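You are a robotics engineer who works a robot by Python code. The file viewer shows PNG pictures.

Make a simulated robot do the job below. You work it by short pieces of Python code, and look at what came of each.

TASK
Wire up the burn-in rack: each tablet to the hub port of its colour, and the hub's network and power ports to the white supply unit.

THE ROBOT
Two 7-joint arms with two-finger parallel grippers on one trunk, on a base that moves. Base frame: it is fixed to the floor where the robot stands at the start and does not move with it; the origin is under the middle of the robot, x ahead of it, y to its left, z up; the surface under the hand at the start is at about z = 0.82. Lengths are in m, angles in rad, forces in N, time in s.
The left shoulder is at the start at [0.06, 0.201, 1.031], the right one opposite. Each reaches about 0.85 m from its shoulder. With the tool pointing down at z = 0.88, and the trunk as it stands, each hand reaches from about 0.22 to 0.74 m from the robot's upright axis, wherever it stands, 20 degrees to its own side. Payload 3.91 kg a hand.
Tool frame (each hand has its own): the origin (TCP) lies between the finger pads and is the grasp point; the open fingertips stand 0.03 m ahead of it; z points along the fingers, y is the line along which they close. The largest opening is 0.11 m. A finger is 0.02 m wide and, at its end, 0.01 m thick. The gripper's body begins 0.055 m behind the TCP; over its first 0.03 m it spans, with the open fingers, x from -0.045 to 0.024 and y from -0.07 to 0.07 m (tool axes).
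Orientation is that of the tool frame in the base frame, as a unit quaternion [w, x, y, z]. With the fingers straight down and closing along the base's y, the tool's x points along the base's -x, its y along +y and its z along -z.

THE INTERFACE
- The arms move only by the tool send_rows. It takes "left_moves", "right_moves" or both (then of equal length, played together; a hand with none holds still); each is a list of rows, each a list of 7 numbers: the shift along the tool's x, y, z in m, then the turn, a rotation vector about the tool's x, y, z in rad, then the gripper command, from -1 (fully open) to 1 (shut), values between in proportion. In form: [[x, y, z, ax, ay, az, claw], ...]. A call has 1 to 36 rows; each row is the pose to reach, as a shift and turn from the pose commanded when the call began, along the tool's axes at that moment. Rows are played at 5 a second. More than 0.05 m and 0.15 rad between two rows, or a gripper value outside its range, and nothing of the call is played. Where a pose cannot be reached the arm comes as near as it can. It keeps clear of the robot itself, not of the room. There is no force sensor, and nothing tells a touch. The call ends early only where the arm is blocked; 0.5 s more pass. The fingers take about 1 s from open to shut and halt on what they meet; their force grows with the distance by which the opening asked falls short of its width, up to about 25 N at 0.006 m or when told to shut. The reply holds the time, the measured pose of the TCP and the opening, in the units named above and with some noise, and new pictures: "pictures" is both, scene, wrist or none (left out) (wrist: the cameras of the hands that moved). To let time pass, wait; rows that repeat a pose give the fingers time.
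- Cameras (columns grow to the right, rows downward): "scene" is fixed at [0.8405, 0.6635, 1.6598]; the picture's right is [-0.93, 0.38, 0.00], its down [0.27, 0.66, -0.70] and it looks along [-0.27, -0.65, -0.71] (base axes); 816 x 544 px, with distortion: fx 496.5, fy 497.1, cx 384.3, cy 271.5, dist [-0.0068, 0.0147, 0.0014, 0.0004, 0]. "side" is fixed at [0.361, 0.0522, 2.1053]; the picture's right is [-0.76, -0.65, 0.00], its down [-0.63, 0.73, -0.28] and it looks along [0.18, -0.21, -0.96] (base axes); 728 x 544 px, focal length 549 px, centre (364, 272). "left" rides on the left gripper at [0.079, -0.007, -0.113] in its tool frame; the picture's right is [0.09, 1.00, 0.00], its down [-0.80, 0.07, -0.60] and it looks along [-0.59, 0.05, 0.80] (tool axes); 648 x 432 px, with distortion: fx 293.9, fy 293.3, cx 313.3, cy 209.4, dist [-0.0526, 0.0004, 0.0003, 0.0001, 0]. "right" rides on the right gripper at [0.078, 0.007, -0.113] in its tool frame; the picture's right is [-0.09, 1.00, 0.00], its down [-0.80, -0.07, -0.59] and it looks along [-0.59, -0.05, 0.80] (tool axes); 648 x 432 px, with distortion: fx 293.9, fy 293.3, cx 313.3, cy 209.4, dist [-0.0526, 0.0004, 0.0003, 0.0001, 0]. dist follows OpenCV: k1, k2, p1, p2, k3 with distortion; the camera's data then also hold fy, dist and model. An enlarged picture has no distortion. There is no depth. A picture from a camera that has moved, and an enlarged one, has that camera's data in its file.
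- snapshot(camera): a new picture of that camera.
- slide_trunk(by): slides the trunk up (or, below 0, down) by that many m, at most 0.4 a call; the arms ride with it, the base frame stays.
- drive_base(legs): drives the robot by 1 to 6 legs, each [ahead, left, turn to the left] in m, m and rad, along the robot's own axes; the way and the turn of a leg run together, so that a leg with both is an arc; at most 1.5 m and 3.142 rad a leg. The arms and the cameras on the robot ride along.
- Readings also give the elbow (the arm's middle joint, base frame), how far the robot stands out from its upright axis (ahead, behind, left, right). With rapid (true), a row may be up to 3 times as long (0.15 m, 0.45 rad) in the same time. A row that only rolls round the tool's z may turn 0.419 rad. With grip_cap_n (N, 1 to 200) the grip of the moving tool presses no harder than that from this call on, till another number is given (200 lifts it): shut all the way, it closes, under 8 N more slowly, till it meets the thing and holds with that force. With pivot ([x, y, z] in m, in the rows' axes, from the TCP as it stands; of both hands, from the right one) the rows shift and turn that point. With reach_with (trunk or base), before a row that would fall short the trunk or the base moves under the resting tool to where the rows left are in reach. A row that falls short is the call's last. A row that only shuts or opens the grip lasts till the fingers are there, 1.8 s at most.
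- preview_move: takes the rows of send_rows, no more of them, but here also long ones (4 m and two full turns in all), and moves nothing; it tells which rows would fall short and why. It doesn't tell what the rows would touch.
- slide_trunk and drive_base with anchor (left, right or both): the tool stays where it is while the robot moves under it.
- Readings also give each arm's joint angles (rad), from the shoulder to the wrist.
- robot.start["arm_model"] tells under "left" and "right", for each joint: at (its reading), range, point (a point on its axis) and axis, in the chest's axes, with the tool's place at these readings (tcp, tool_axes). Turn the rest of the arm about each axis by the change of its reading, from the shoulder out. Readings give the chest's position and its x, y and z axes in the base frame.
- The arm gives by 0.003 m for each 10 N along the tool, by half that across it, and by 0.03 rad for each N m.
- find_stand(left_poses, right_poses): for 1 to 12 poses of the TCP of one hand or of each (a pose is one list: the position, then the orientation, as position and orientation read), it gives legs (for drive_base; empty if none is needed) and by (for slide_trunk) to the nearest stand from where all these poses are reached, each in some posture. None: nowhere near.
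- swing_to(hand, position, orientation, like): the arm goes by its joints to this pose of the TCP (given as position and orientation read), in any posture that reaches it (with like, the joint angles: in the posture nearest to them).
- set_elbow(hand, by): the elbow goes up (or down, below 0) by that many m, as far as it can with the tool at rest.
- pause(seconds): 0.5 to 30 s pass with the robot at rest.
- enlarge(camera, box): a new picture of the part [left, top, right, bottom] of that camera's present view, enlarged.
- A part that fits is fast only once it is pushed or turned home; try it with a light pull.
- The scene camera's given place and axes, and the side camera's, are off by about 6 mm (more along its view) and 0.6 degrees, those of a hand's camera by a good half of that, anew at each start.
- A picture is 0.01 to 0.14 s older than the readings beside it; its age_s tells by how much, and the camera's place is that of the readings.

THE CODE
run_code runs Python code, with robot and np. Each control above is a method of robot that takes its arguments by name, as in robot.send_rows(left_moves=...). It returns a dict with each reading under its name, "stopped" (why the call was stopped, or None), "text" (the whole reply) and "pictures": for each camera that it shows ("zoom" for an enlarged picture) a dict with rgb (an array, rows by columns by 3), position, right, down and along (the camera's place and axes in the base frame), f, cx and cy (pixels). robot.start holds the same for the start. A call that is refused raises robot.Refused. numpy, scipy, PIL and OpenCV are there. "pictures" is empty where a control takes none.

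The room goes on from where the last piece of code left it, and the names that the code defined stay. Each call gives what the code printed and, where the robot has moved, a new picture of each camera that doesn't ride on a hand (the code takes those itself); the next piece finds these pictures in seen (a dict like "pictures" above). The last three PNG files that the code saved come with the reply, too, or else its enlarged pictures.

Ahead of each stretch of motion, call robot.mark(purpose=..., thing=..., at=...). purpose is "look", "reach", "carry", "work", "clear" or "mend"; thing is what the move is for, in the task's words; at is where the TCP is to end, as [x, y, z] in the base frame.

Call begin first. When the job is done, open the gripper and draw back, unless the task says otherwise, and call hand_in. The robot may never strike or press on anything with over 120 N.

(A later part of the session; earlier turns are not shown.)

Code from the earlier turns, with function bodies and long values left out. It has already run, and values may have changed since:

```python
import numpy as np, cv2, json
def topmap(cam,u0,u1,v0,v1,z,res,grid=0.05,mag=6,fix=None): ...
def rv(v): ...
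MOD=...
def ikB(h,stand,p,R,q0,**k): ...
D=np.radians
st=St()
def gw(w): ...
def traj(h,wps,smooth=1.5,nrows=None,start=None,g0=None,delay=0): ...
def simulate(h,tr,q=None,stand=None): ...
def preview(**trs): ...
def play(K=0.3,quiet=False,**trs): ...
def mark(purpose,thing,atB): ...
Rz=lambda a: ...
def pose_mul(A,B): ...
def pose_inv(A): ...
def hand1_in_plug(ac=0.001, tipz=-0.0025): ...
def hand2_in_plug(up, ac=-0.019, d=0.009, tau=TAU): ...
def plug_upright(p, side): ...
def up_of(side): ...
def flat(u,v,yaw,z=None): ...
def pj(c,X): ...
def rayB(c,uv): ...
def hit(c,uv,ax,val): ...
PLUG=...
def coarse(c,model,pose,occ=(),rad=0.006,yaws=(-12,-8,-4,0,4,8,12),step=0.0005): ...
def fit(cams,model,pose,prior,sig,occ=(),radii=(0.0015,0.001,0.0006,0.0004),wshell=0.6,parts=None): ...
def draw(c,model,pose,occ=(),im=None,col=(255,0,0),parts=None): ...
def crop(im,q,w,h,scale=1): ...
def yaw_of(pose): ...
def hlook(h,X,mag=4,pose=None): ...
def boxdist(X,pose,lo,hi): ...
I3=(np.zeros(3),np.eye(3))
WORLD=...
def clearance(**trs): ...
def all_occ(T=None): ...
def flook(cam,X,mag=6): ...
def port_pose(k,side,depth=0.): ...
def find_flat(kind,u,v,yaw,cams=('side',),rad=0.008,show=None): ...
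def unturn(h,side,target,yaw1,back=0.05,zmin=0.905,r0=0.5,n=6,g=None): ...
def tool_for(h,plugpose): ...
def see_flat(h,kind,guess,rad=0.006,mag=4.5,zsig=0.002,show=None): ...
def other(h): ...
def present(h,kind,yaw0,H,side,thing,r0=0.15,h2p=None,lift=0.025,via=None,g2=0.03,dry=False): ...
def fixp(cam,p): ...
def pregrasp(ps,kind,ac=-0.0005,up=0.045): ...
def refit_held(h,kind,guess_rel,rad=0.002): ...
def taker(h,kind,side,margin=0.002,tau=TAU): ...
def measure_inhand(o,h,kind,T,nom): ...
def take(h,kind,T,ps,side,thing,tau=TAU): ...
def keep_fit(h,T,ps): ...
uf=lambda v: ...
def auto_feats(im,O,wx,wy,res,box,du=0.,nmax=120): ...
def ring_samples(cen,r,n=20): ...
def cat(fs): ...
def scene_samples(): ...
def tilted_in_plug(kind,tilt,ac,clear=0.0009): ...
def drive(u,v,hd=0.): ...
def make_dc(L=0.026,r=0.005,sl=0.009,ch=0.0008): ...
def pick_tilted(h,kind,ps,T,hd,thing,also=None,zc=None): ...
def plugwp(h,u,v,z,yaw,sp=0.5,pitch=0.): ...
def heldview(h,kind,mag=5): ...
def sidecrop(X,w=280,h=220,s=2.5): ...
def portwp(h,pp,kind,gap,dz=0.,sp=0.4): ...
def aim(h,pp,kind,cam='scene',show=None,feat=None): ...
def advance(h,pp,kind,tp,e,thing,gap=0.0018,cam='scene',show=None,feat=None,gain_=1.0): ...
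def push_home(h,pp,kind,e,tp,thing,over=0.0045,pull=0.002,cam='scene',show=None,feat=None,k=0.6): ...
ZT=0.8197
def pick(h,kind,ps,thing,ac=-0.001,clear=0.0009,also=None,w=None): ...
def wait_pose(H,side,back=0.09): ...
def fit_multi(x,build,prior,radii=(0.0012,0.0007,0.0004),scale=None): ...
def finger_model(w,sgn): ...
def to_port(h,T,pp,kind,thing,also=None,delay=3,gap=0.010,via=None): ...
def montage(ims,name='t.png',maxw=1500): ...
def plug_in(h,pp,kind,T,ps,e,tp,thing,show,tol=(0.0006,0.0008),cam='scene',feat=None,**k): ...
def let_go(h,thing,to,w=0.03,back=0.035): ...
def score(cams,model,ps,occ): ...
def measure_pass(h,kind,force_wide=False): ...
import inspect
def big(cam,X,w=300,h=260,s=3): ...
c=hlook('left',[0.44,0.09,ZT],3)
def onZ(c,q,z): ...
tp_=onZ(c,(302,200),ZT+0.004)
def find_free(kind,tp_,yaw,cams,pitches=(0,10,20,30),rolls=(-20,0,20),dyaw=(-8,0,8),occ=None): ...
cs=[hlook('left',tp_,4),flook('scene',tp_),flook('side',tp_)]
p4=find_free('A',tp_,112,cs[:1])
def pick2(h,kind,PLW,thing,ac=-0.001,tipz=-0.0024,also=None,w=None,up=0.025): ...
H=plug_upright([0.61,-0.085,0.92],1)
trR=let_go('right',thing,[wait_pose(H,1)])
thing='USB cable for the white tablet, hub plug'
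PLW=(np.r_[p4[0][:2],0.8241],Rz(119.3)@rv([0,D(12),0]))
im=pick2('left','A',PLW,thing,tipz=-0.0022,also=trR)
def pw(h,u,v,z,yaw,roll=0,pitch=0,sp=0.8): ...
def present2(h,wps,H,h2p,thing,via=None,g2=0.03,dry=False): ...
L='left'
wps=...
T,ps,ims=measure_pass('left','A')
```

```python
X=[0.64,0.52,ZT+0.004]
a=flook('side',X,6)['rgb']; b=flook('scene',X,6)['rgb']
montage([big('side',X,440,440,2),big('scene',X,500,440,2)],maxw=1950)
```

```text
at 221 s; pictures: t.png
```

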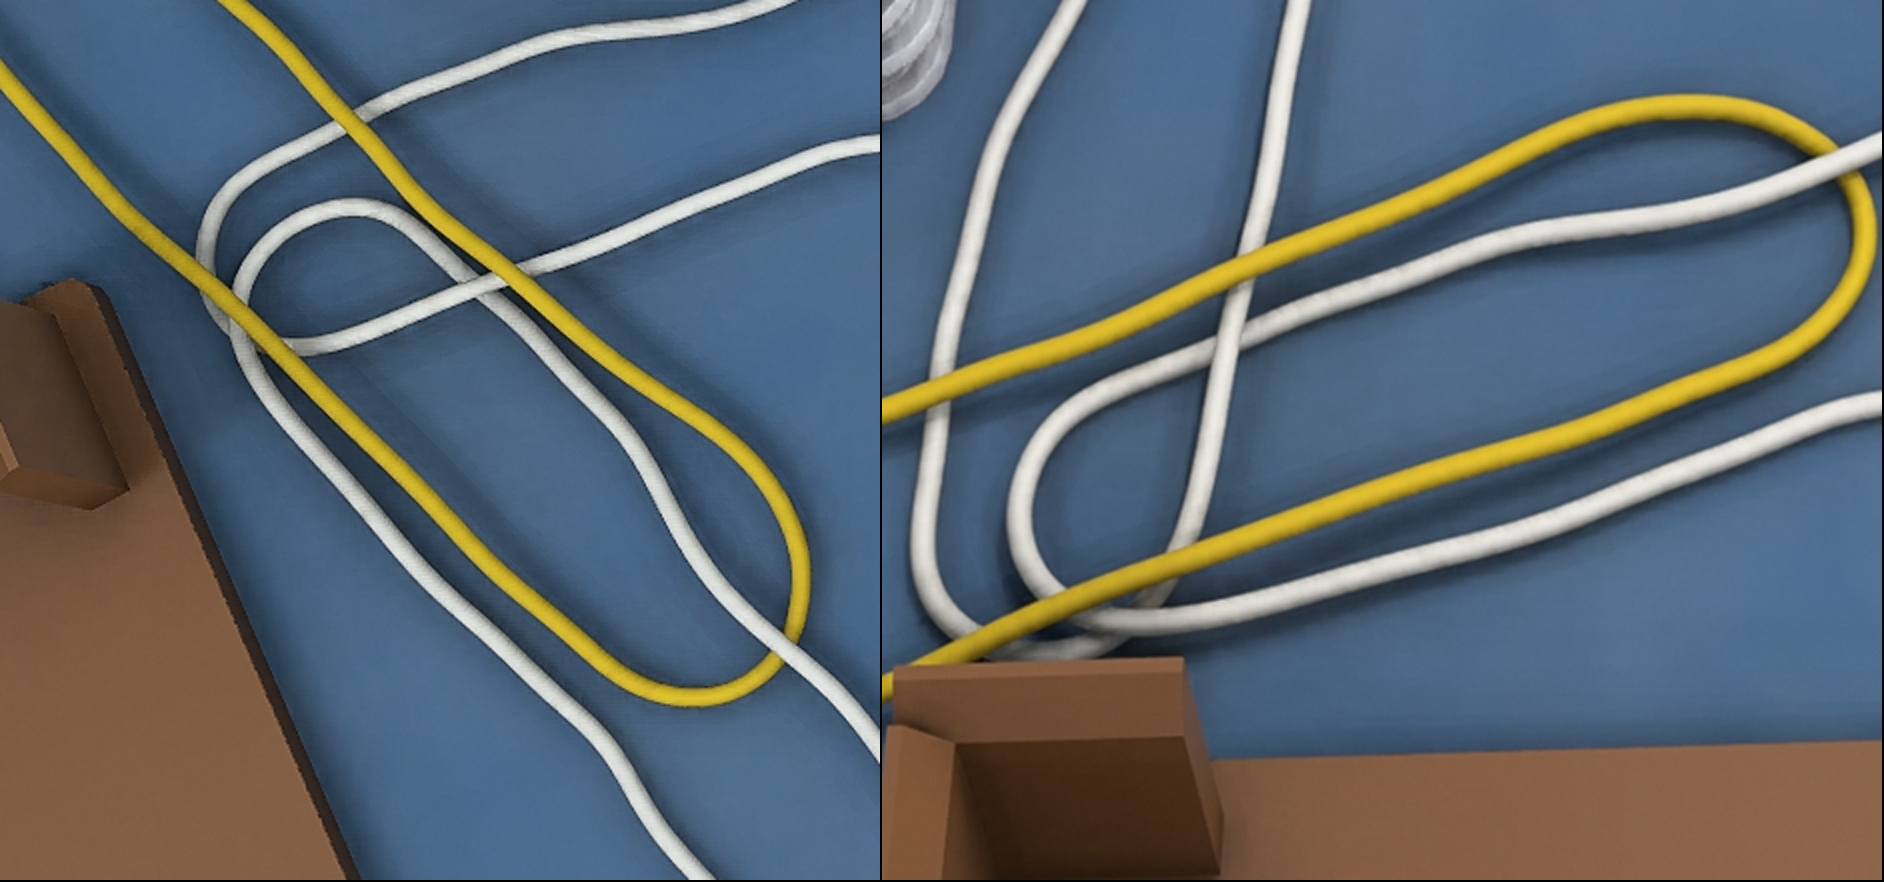

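```python
sh=[]
nxt=find_flat('A',0.660,0.286,-102,show=sh)
T,ims=take('left','A',T,ps,1,thing)
pp=port_pose(4,1)
for r0 in (0.3,0.5):
    trL=traj('left',unturn('left',1,pregrasp(nxt,'A',-0.001),D(yaw_of(nxt)),r0=r0,g=gw(0.026)))
    print(r0,simulate('left',trL),clearance(left=trL),preview(left=trL))
montage(sh+ims)
```

```text
found A [0.6584 0.2852 0.8237] yaw -102.2 [39] [0.49]
 picker reaches back to -10.4 mm; taker at -19.4, 9.6
t=222.1 right at [ 0.5803 -0.082   0.936 ] err mm [0.  0.9 0.5] mrad [ 0.6 -4.5  3. ] w 0.0300 q [-0.33  0.68  0.75  1.73 -1.2   1.23  1.53]
  taker width 0.007
 loc right n 226 med 0.22 dx [-0.5 -0.1  1.1  1.8 -0.2  7.7] sd [0.29 0.16 0.38]
  in taker [-17.4353  -0.1296  31.1385] nominal [-16.839    0.      30.0904] mrad [ 5.  2. -7.] [59, 41] [0.3, 0.89] 2.28
0.3 {'rows': 22, 'err': np.float64(0.0), 'margin': np.float64(0.16), 'dq': np.float64(0.17), 'q': array([ 0.67,  0.58,  0.56,  1.22, -0.65,  1.39, -1.87])} {'hands': (0.0046, 0), 'l:tablets': (0.0177, 9), 'l:trays': (0.0162, 21)} every row is in reach
0.5 {'rows': 23, 'err': np.float64(0.0), 'margin': np.float64(0.34), 'dq': np.float64(0.18), 'q': array([ 0.84,  0.67,  0.89,  1.22, -0.85,  1.48, -1.77])} {'hands': (0.0046, 0), 'l:tablets': (0.0178, 10), 'l:trays': (0.0162, 22)} every row is in reach
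at 224 s; pictures: scene, side, t.png
```

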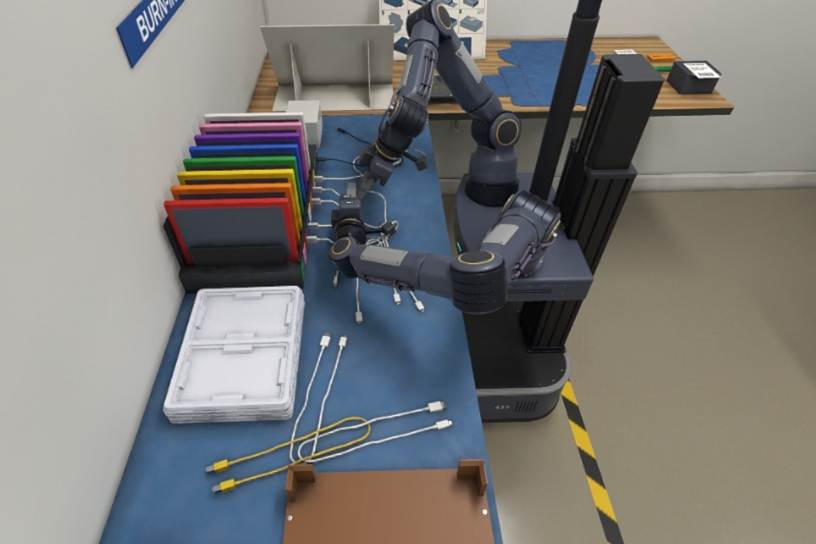

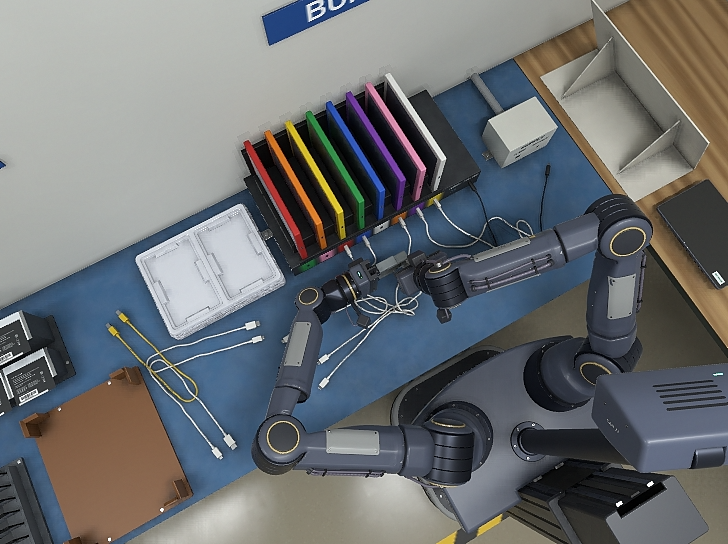

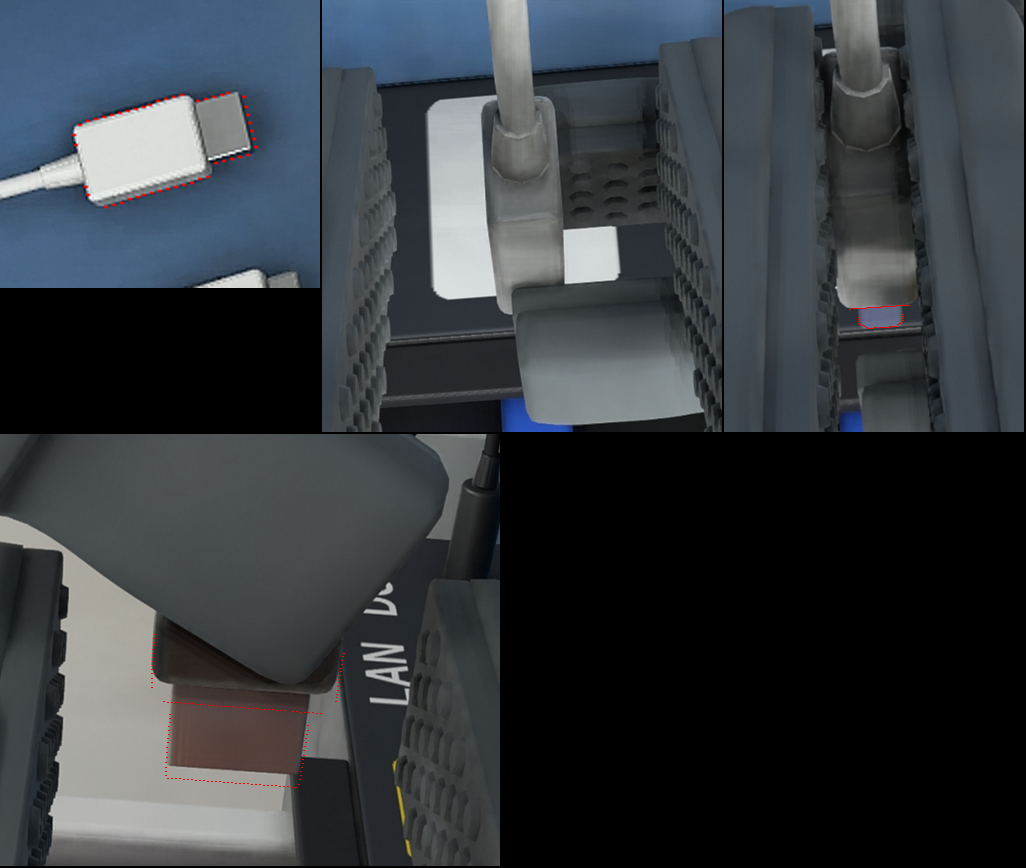

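```python
print(WORLD)
q,e_,pts=ikB('left',st.stand,*st.cmd['left'],st.q['left'],n=20); print(np.round(pts,3))
```

```text
{'hub': ([0.7155, -0.363, 0.8], [0.97, 0.152, 0.89]), 'tablets': ([0.72, -0.245, 0.88], [0.97, 0.12, 1.05]), 'supply': ([0.7155, -0.576, 0.8], [0.81, -0.438, 0.915]), 'trays': ([0.7, 0.18, 0.8], [0.95, 0.48, 0.87]), 'fixture': ([0.375, 0.565, 0.8], [0.7, 0.84, 0.875]), 'card': ([0.475, -0.88, 0.8], [0.905, -0.685, 1.09]), 'batteries': ([0.74, 0.69, 0.8], [0.92, 0.95, 0.9])}
[[ 0.209 -0.002  0.781]
 [ 0.209  0.053  0.932]
 [ 0.26   0.136  0.961]
 [ 0.379  0.329  1.029]
 [ 0.453  0.271  0.994]
 [ 0.609  0.149  0.92 ]
 [ 0.609  0.079  0.92 ]]
at 224 s; pictures: none, as the robot has not moved
```

```python
def armclear(h,tr,q=None,stand=None):
    q=st.q[h] if q is None else q; out={}
    for i,(p,R,g) in enumerate(tr):
        q,e,pts=ikB(h,stand or st.stand,p,R,q,n=20); X=np.vstack([pts[3]+(pts[5]-pts[3])*s for s in np.linspace(0,1,9)]+[pts[1]+(pts[3]-pts[1])*s for s in np.linspace(0.3,1,6)])
        d={k:boxdist(X,I3,lo,hi)-0.06 for k,(lo,hi) in WORLD.items()}; Xt=X[X[:,0]>0.31]; d['table']=Xt[:,2].min()-ZT-0.06 if len(Xt) else 1
        for k,v in d.items():
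            if k not in out or v<out[k][0]: out[k]=(round(float(v),3),i)
    return {k:v for k,v in out.items() if v[0]<0.04}
def vp(u,v,z,yaw,roll=0,pitch=0,g=None,sp=0.85):
    """tool pose of a picker over a virtual plug"""
    w=pose_mul((np.array([u,v,z]),Rz(yaw)@rv([0,D(pitch),0])@rv([D(roll),0,0])),hand1_in_plug(-0.001,-0.003)); return (w[0],w[1],g,sp)
p,R=st.cmd['left']; tg=pregrasp(nxt,'A',-0.001); g=gw(0.026)
trL=traj('left',[(p-R[:,2]*0.05,R,None,0.8),vp(0.61,0.05,0.925,0,-62,g=g),vp(0.615,0.14,0.925,-15,-28,g=g),vp(0.63,0.22,0.91,-55,-6,g=g),(tg[0],tg[1],g)])
print(simulate('left',trL),clearance(left=trL),armclear('left',trL))
assert simulate('left',trL)['err']<0.001 and not armclear('left',trL)
to_port('right',T['right'],pp,'A',thing,also=trL)
sh=[]
T,ps,e,tp,e0=aim('right',pp,'A',show=sh)
p1=see_flat('left','A',nxt,rad=0.005,zsig=0.0012,show=sh)
montage(sh)
```

```text
{'rows': 26, 'err': np.float64(0.0), 'margin': np.float64(0.38), 'dq': np.float64(0.15), 'q': array([ 0.86,  0.68,  0.93,  1.22, -0.88,  1.49, -1.76])} {'hands': (0.0046, 0), 'l:trays': (0.0162, 25)} {}
  {'right': (11, np.float64(0.78), np.float64(0.04)), 'left': (26, np.float64(0.38), np.float64(0.15))} {'hands': (0.0046, 0), 'r:table': (0.0162, 9), 'r:hub': (0.0199, 10), 'l:trays': (0.0162, 25)}
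 loc right n 249 med 0.23 dx [-0.2  0.1  0.3 -3.2  4.4  0.1] sd [0.03 0.05 0.07]
 plug by hand mm [-18.67   0.9   -0.7 ] by fit [-19.13   0.66  -0.71] tip [-10.13   0.65  -0.78] mrad [-5.  7. -1.] [59, 19] [0.23, 0.25] 2.72
 seen A [0.6598 0.2835 0.8229] yaw -102.9 tilt [ 1.7 -0.9] [125] [0.33] z over table 0.0032
at 230 s; pictures: scene, side, t.png
```

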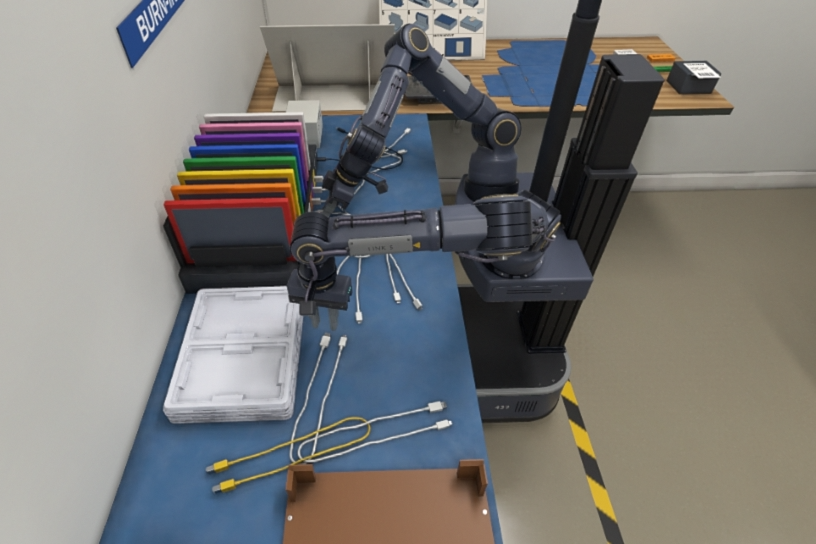

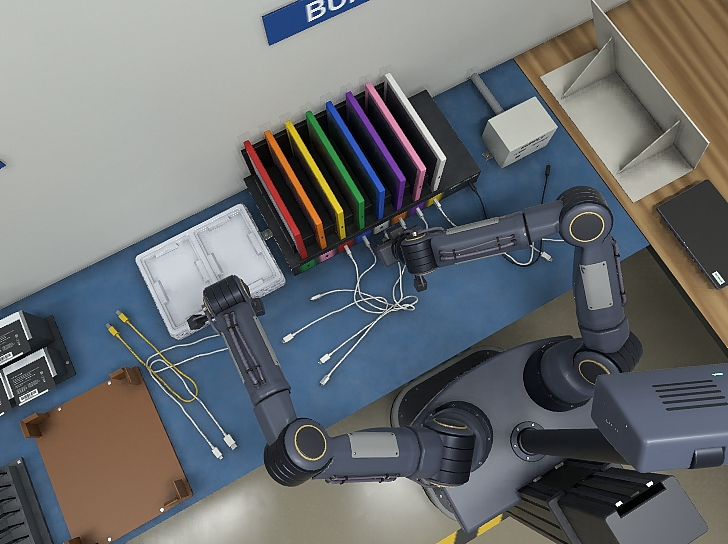

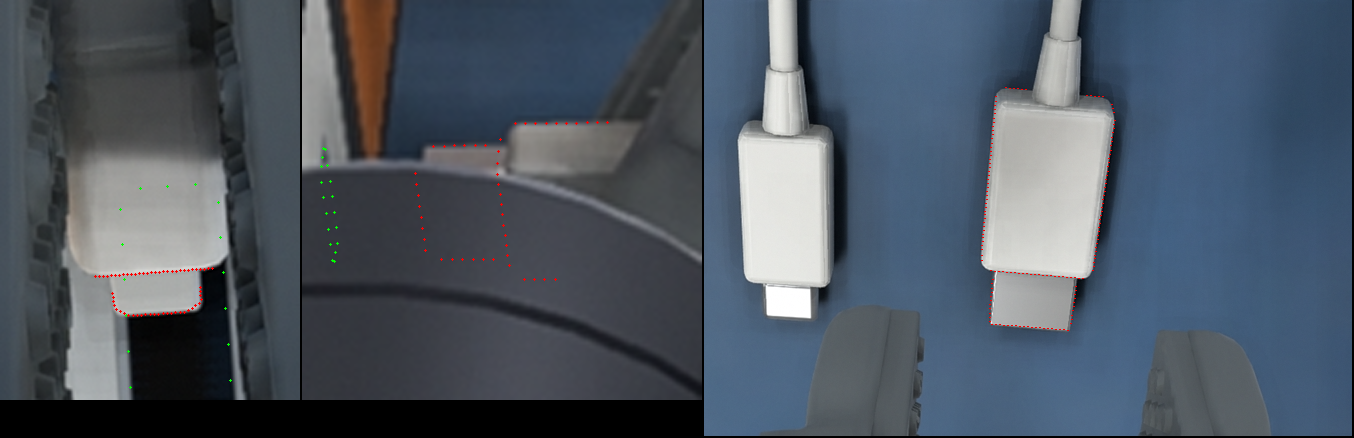

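```python
thingL='USB cable for the pink tablet, hub plug'
im=pick2('left','A',flat(p1[0][0],p1[0][1],D(yaw_of(p1)),0.8234),thingL,tipz=-0.0030)
print(st.held)
```

```text
{'l:table': (0.0005, 4), 'l:trays': (0.0092, 4)}
 before closing, in tool [-0.  -1.4 27.7] [166] [0.28] meas-cmd [-0.8  0.3 -0.8]
 in tool [-0.3043  0.     27.0331] mrad [-25. -27.   7.] [118] [0.32] w 0.0152
{'left': (array([-0.0003,  0.    ,  0.027 ]), array([[-1.,  0.,  0.],
       [ 0.,  1.,  0.],
       [ 0.,  0., -1.]]))}
at 232 s; pictures: scene, side, 719_zoom.png, 721_zoom.png
```

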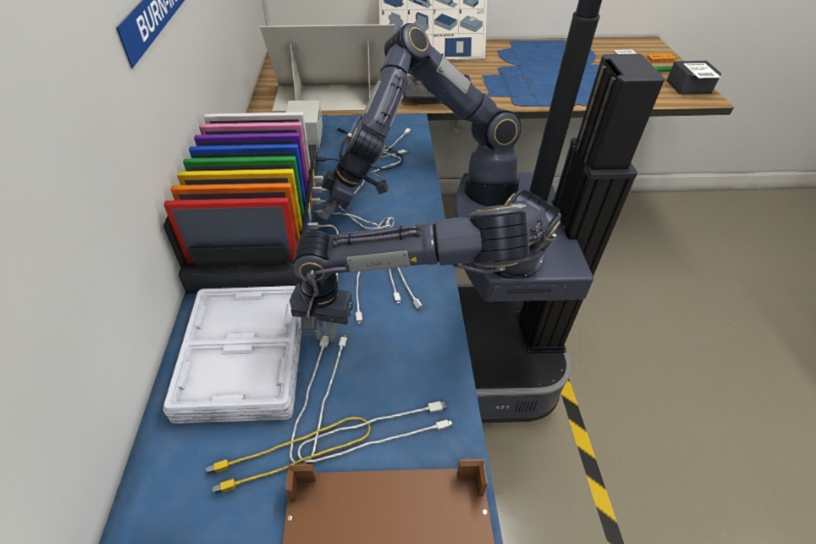

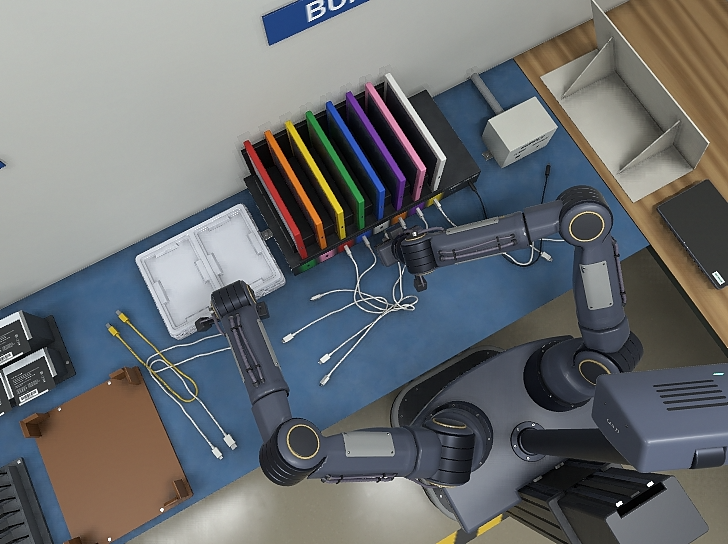

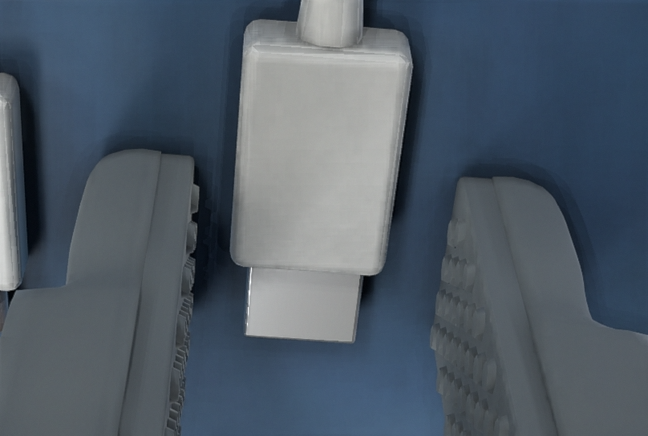

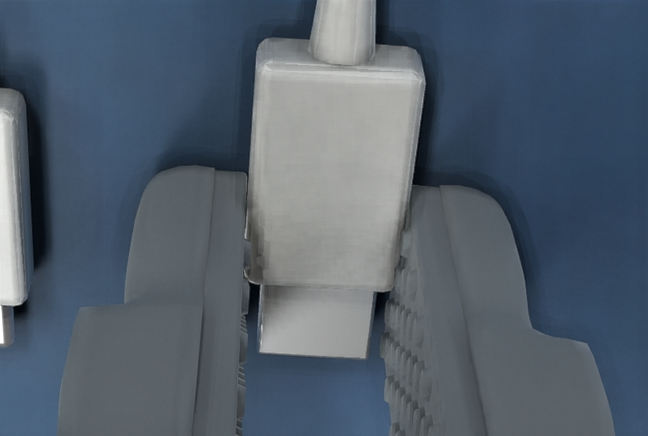

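```python
src=inspect.getsource(refit_held).replace("st.held={h:inhand_clean(h,p3)}","st.held[h]=inhand_clean(h,p3)"); exec(src)
rel=pose_mul(pose_inv(T),ps); st.held['right']=(rel[0],pose_inv(hand2_in_plug(up_of(1)))[1]); print(st.held['right'][0])
sh=[]
T,ps,e,tp,e0=aim('right',pp,'A',show=sh)
if abs(tp[1])<0.002 and abs(tp[2])<0.002: ok=plug_in('right',pp,'A',T,ps,e,tp,thing,sh)
montage(sh)
```

```text
[-0.0172 -0.      0.0307]
 loc right n 248 med 0.24 dx [-0.1  0.1  0.3 -3.3  4.6  0.2] sd [0.03 0.05 0.07]
 plug by hand mm [-19.12   0.69  -0.69] by fit [-19.95   0.32  -0.64] tip [-10.95   0.32  -0.71] mrad [-5.  9. -0.] [60, 45] [0.25, 0.49] 3.6
 loc right n 237 med 0.25 dx [-1.   0.7  0.7 -3.2  4.5  0.3] sd [0.03 0.04 0.06]
 plug by hand mm [-11.68  -0.48   0.65] by fit [-11.78  -0.55   0.63] tip [-2.78 -0.55  0.55] mrad [-5.  9.  1.] [60, 45] [0.26, 0.49] 3.78
 loc right n 235 med 0.25 dx [-5.8  0.5  0.8 -3.8 10.6  1. ] sd [0.03 0.03 0.04]
 pushed: by hand [-0.12 -0.1   0.18] width 0.0069
 loc right n 201 med 0.25 dx [ 0.8  0.5  0.5 -2.2 -0.8  1.6] sd [0.03 0.04 0.05]
 plug by hand mm [-0.11 -0.03  0.15] by fit [-0.61 -0.2   0.31] tip [ 8.39 -0.21  0.25] mrad [-4.  6. -1.] [30, 20] [0.23, 0.76] 3.39
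seated True
at 236 s; pictures: scene, side, t.png
```

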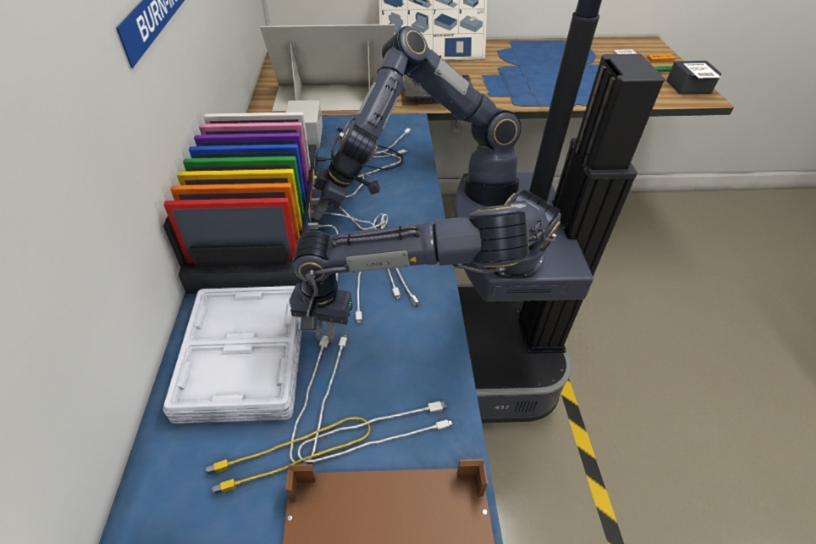

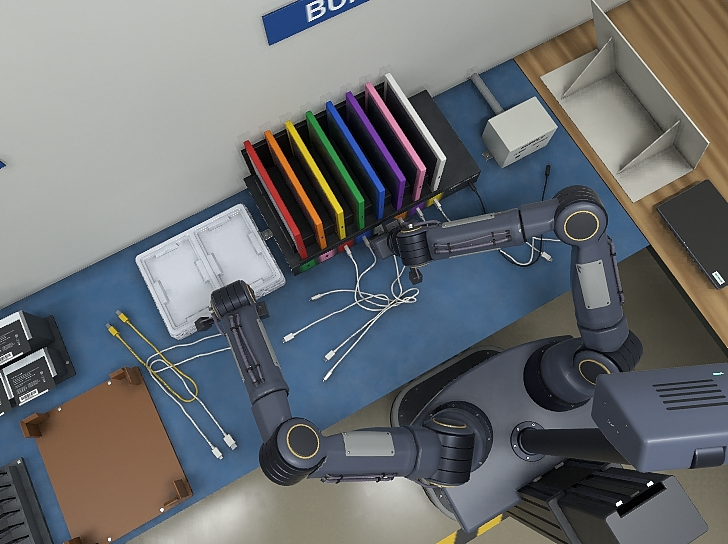

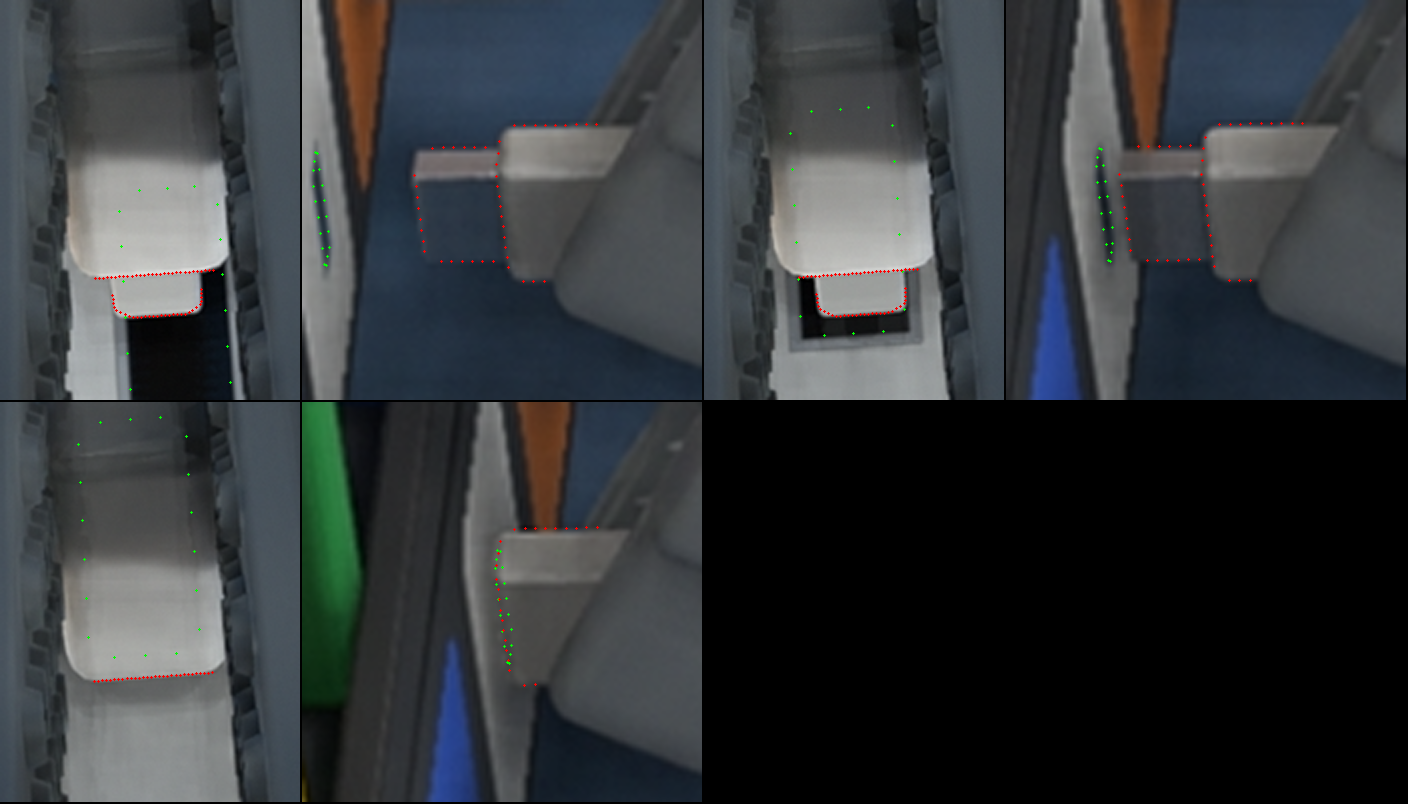

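```python
H=plug_upright([0.605,0.0626,0.925],1)
p,R=st.cmd['right']; mark('clear',thing,p-R[:,2]*0.035); play(K=0,quiet=True,right=[(p,R,gw(0.03))])
thing=thingL; st.held.pop('right',None)
h2p=taker('left','A',1); T2=pose_mul(H,h2p)
wps=[pw(L,0.658,0.278,0.842,-102,0,0,0.4),pw(L,0.635,0.215,0.88,-75,0,0,0.6),pw(L,0.612,0.155,0.912,-32,-12,0,0.7),pw(L,0.605,0.10,0.925,-8,-52)]
w1=tool_for(L,H); tr1=traj(L,wps+[(w1[0],w1[1],None,0.7)])
tr2=traj('right',[(p-R[:,2]*0.035,R,None,0.8),(np.array([0.55,-0.03,1.0]),T2[1],None,0.5),(T2[0]-T2[1][:,2]*0.07,T2[1],None,0.25),(T2[0]-T2[1][:,2]*0.035,T2[1],None,0.2)],nrows=len(tr1)+1)
trs=dict(left=tr1,right=tr2)
def vet(ok=(),mn=0.004,**trs):
    cl=clearance(**trs); ac={h:armclear(h,t) for h,t in trs.items()}; sm_={h:simulate(h,t) for h,t in trs.items()}; pv=preview(**trs)
    print(' ',{h:(v['rows'],float(v['err']),float(v['margin']),float(v['dq']),v['q']) for h,v in sm_.items()},cl,ac,pv)
    return 'every row' in pv and all(v[0]>mn or v[1]<2 or k in ok for k,v in cl.items()) and all(v[0]>0.005 for a in ac.values() for v in a.values()) and all(v['err']<0.002 for v in sm_.values())
assert vet(**trs)
mark('carry',thing,tr1[-1][0]); play(K=0.15,**trs)
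T,ps,ims=measure_pass('left','A'); print(st.passok)
montage(ims+[topmap('side',0.36,0.90,-0.15,0.65,ZT+0.004,0.0007,fix=fixp)])
```

```text
{'left': (32, 0.0, 0.45, 0.1, array([ 1.13,  0.91,  0.98,  1.56,  0.46,  1.39, -0.41])), 'right': (33, 0.0, 0.49, 0.03, array([-0.7 ,  0.97,  0.72,  1.25, -1.2 ,  1.45,  1.52]))} {'hands': (0.0143, 32), 'l:table': (0.0057, 0), 'l:trays': (0.0195, 0), 'r:table': (0.0214, 0), 'r:hub': (0.0039, 0), 'r:tablets': (0.0206, 0)} {'left': {}, 'right': {}} every row is in reach
t=243.8 left at [0.6032 0.0893 0.924 ] err mm [-1.5 -0.3 -1. ] mrad [-0.9 -3.  -0.4] w 0.0151 q [ 1.13  0.91  1.    1.55  0.45  1.39 -0.4 ]
t=243.8 right at [0.5577 0.0633 0.9742] err mm [-0.1  0.7  1.2] mrad [-6.5  1.9 -2.5] w 0.0299 q [-0.7   0.96  0.72  1.24 -1.2   1.46  1.51]
 loc right n 292 med 0.24 dx [-0.7 -0.2  0.7 -4.1  1.1  0.2] sd [0.47 0.11 0.42]
 plug [0.6035 0.0646 0.9243] shift in grip mm [-0.6 -0.2  1. ] mrad [4. 0. 3.] hand offset [-0.3  1.2 -0.4] {'n': [101, 78, 73], 'med': [0.14, 0.29, 0.12], 'score': np.float64(3.44), 's2': np.float64(1.69)}
True
at 244 s; pictures: scene, side, t.png
```

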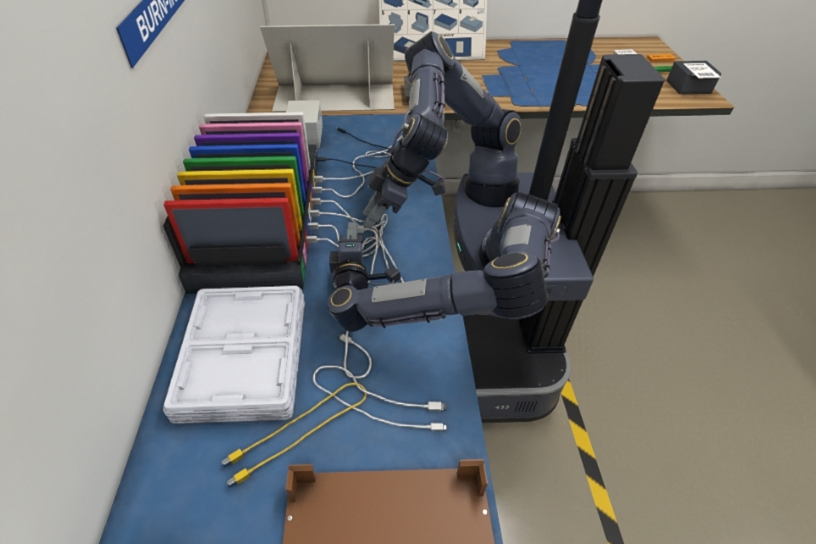

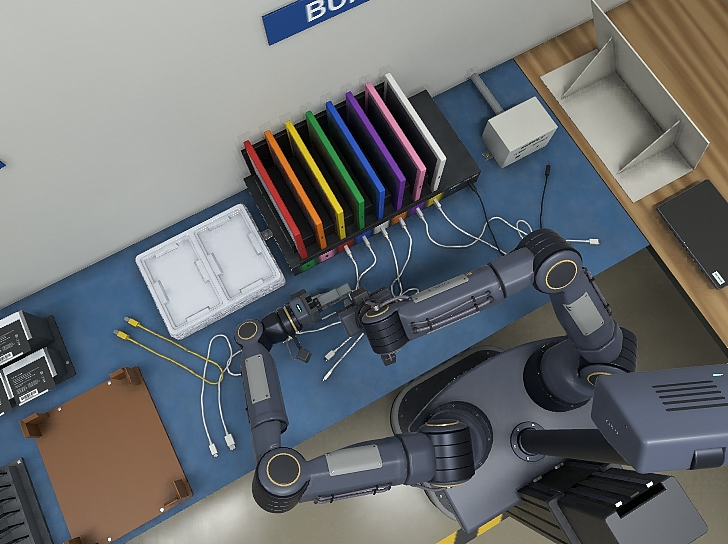

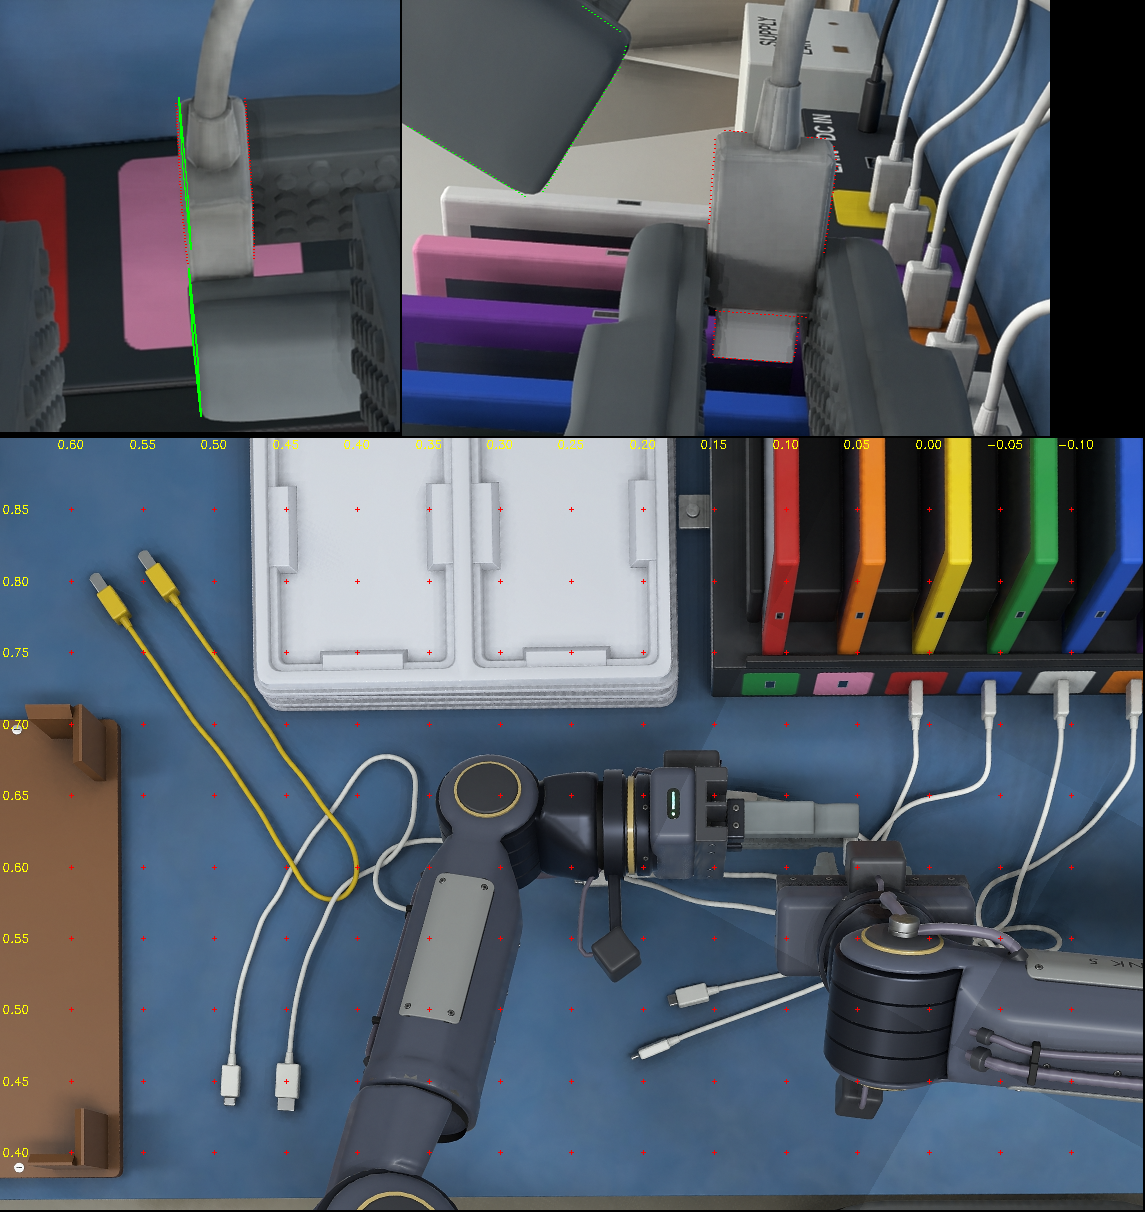

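```python
sh=[]
nxt=find_flat('A',0.4385,0.449,179,show=sh)
print(MOD['left']['rng'])
p,R=st.cmd['left']; g=gw(0.028); tg=pregrasp(nxt,'A',-0.001)
for sg in (1,-1):
    y=yaw_of(nxt)%360-(0 if sg>0 else 360)
    trL=traj('left',[(p-R[:,2]*0.05,R,None,0.8),vp(0.585,0.19,0.93,y*0.12,-58,g=g),vp(0.55,0.27,0.93,y*0.35,-25,g=g),vp(0.50,0.36,0.92,y*0.62,-5,g=g),vp(0.46,0.42,0.895,y*0.85,0,g=g),(tg[0],tg[1],g)])
    print(sg,simulate('left',trL),clearance(left=trL),armclear('left',trL),preview(left=trL))
X=[0.61,0.40,ZT+0.004]
montage(sh+[big('side',X,400,400,1.8),big('scene',X,400,400,1.8)],maxw=1950)
```

```text
found A [0.4383 0.4493 0.8237] yaw 177.0 [40] [0.49]
[[-2.2515  2.2515]
 [-1.4661  2.0595]
 [-2.5656  2.5656]
 [ 0.0349  2.6529]
 [-2.8623  2.8623]
 [-2.0071  2.0071]
 [-3.002   3.002 ]]
1 {'rows': 35, 'err': np.float64(0.0), 'margin': np.float64(0.51), 'dq': np.float64(0.13), 'q': array([ 1.37,  0.27,  0.56,  1.45, -0.4 ,  1.22,  2.33])} {'hands': (0.0143, 0)} {} every row is in reach
-1 {'rows': 35, 'err': np.float64(0.1282), 'margin': np.float64(0.01), 'dq': np.float64(0.58), 'q': array([ 1.74,  1.08,  2.01,  1.45, -1.47,  1.97, -2.99])} {'hands': (0.0143, 0)} {} left hand would fall short: row 10, 11, 12, 13, 14, 32, 33, 34, 35 (row 10: joint 6 at its end (1 is at the shoulder); short by 0.008 m and 0.122 rad; another posture of the arm reaches the last pose; with reach_with the robot looks for a place from which the rows are in reach)
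at 244 s; pictures: scene, side, t.png
```

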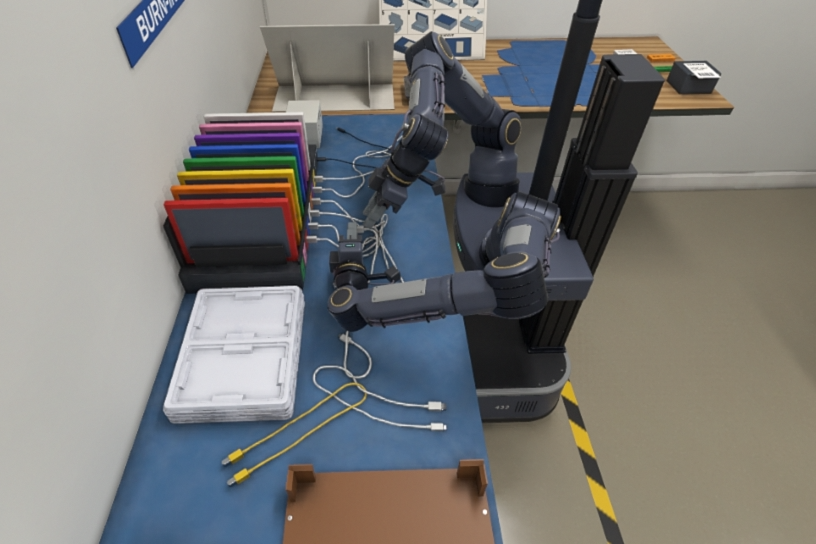

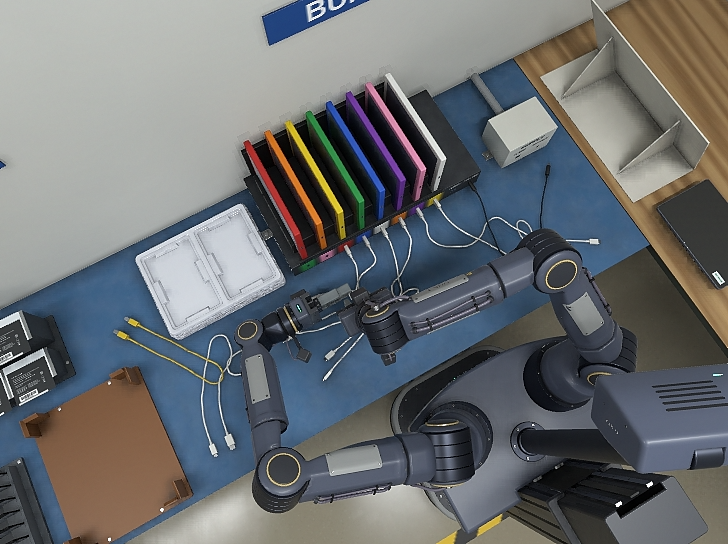

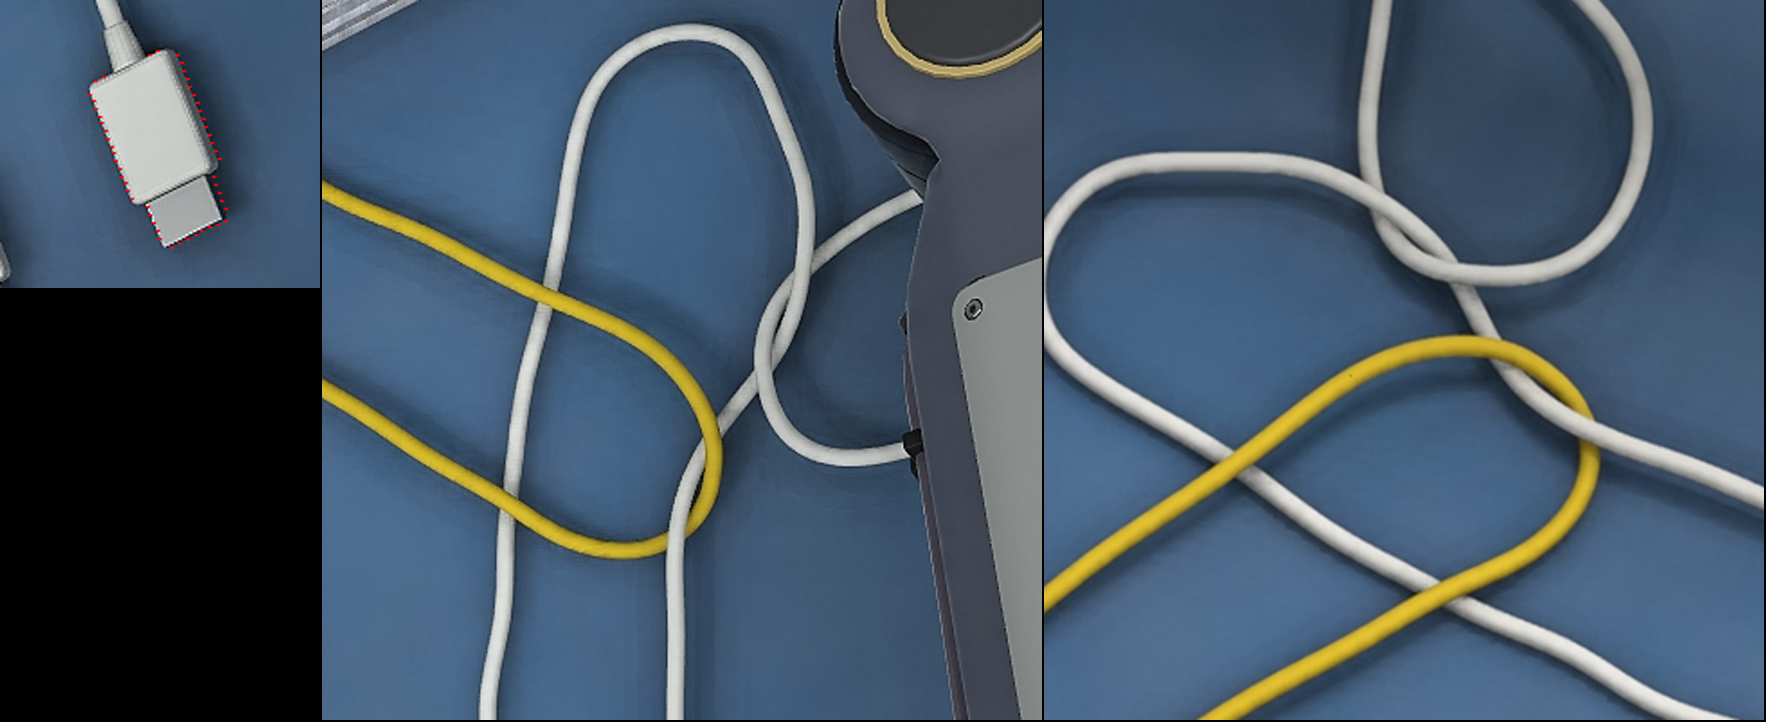

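```python
T,ims=take('left','A',T,ps,1,thing)
pp=port_pose(1,1); p,R=st.cmd['left']; y=177
trL=traj('left',[(p-R[:,2]*0.05,R,None,0.8),vp(0.585,0.19,0.93,y*0.12,-58,g=g,sp=1),vp(0.55,0.27,0.93,y*0.35,-25,g=g,sp=1),vp(0.50,0.36,0.92,y*0.62,-5,g=g,sp=1),vp(0.46,0.42,0.895,y*0.85,0,g=g,sp=1),(tg[0],tg[1],g)])
to_port('right',T['right'],pp,'A',thing,also=trL)
sh=[]
T,ps,e,tp,e0=aim('right',pp,'A',show=sh)
montage(sh+[hlook('left',nxt[0],2.5)['rgb']]+ims)
```

```text
picker reaches back to -9.7 mm; taker at -18.7, 9.6
t=245.1 right at [0.5767 0.065  0.9419] err mm [1.3 0.2 0.5] mrad [-1.9 -0.3 -1.9] w 0.0299 q [-0.67  1.02  0.7   1.26 -1.24  1.4   1.53]
  taker width 0.0072
 loc right n 201 med 0.24 dx [-0.6  0.2  0.3 -2.5  1.8  0. ] sd [0.58 0.1  0.4 ]
  in taker [-16.837   -0.1073  29.9264] nominal [-16.2075   0.      29.7259] mrad [  2.  -5. -10.] [60, 78] [0.31, 0.3] 2.86
  {'right': (11, np.float64(0.61), np.float64(0.04)), 'left': (31, np.float64(0.51), np.float64(0.16))} {'hands': (0.0044, 0), 'r:table': (0.0165, 30), 'r:hub': (0.0193, 10)}
 loc right n 125 med 0.23 dx [-0.9 -0.6  0.6  1.5 -1.8  0.4] sd [0.09 0.05 0.13]
 plug by hand mm [-19.2   -0.49  -0.66] by fit [-20.03  -0.96  -0.59] tip [-11.03  -1.07  -0.61] mrad [  4.   2. -12.] [60, 46] [0.25, 0.33] 3.52
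at 253 s; pictures: scene, side, t.png
```

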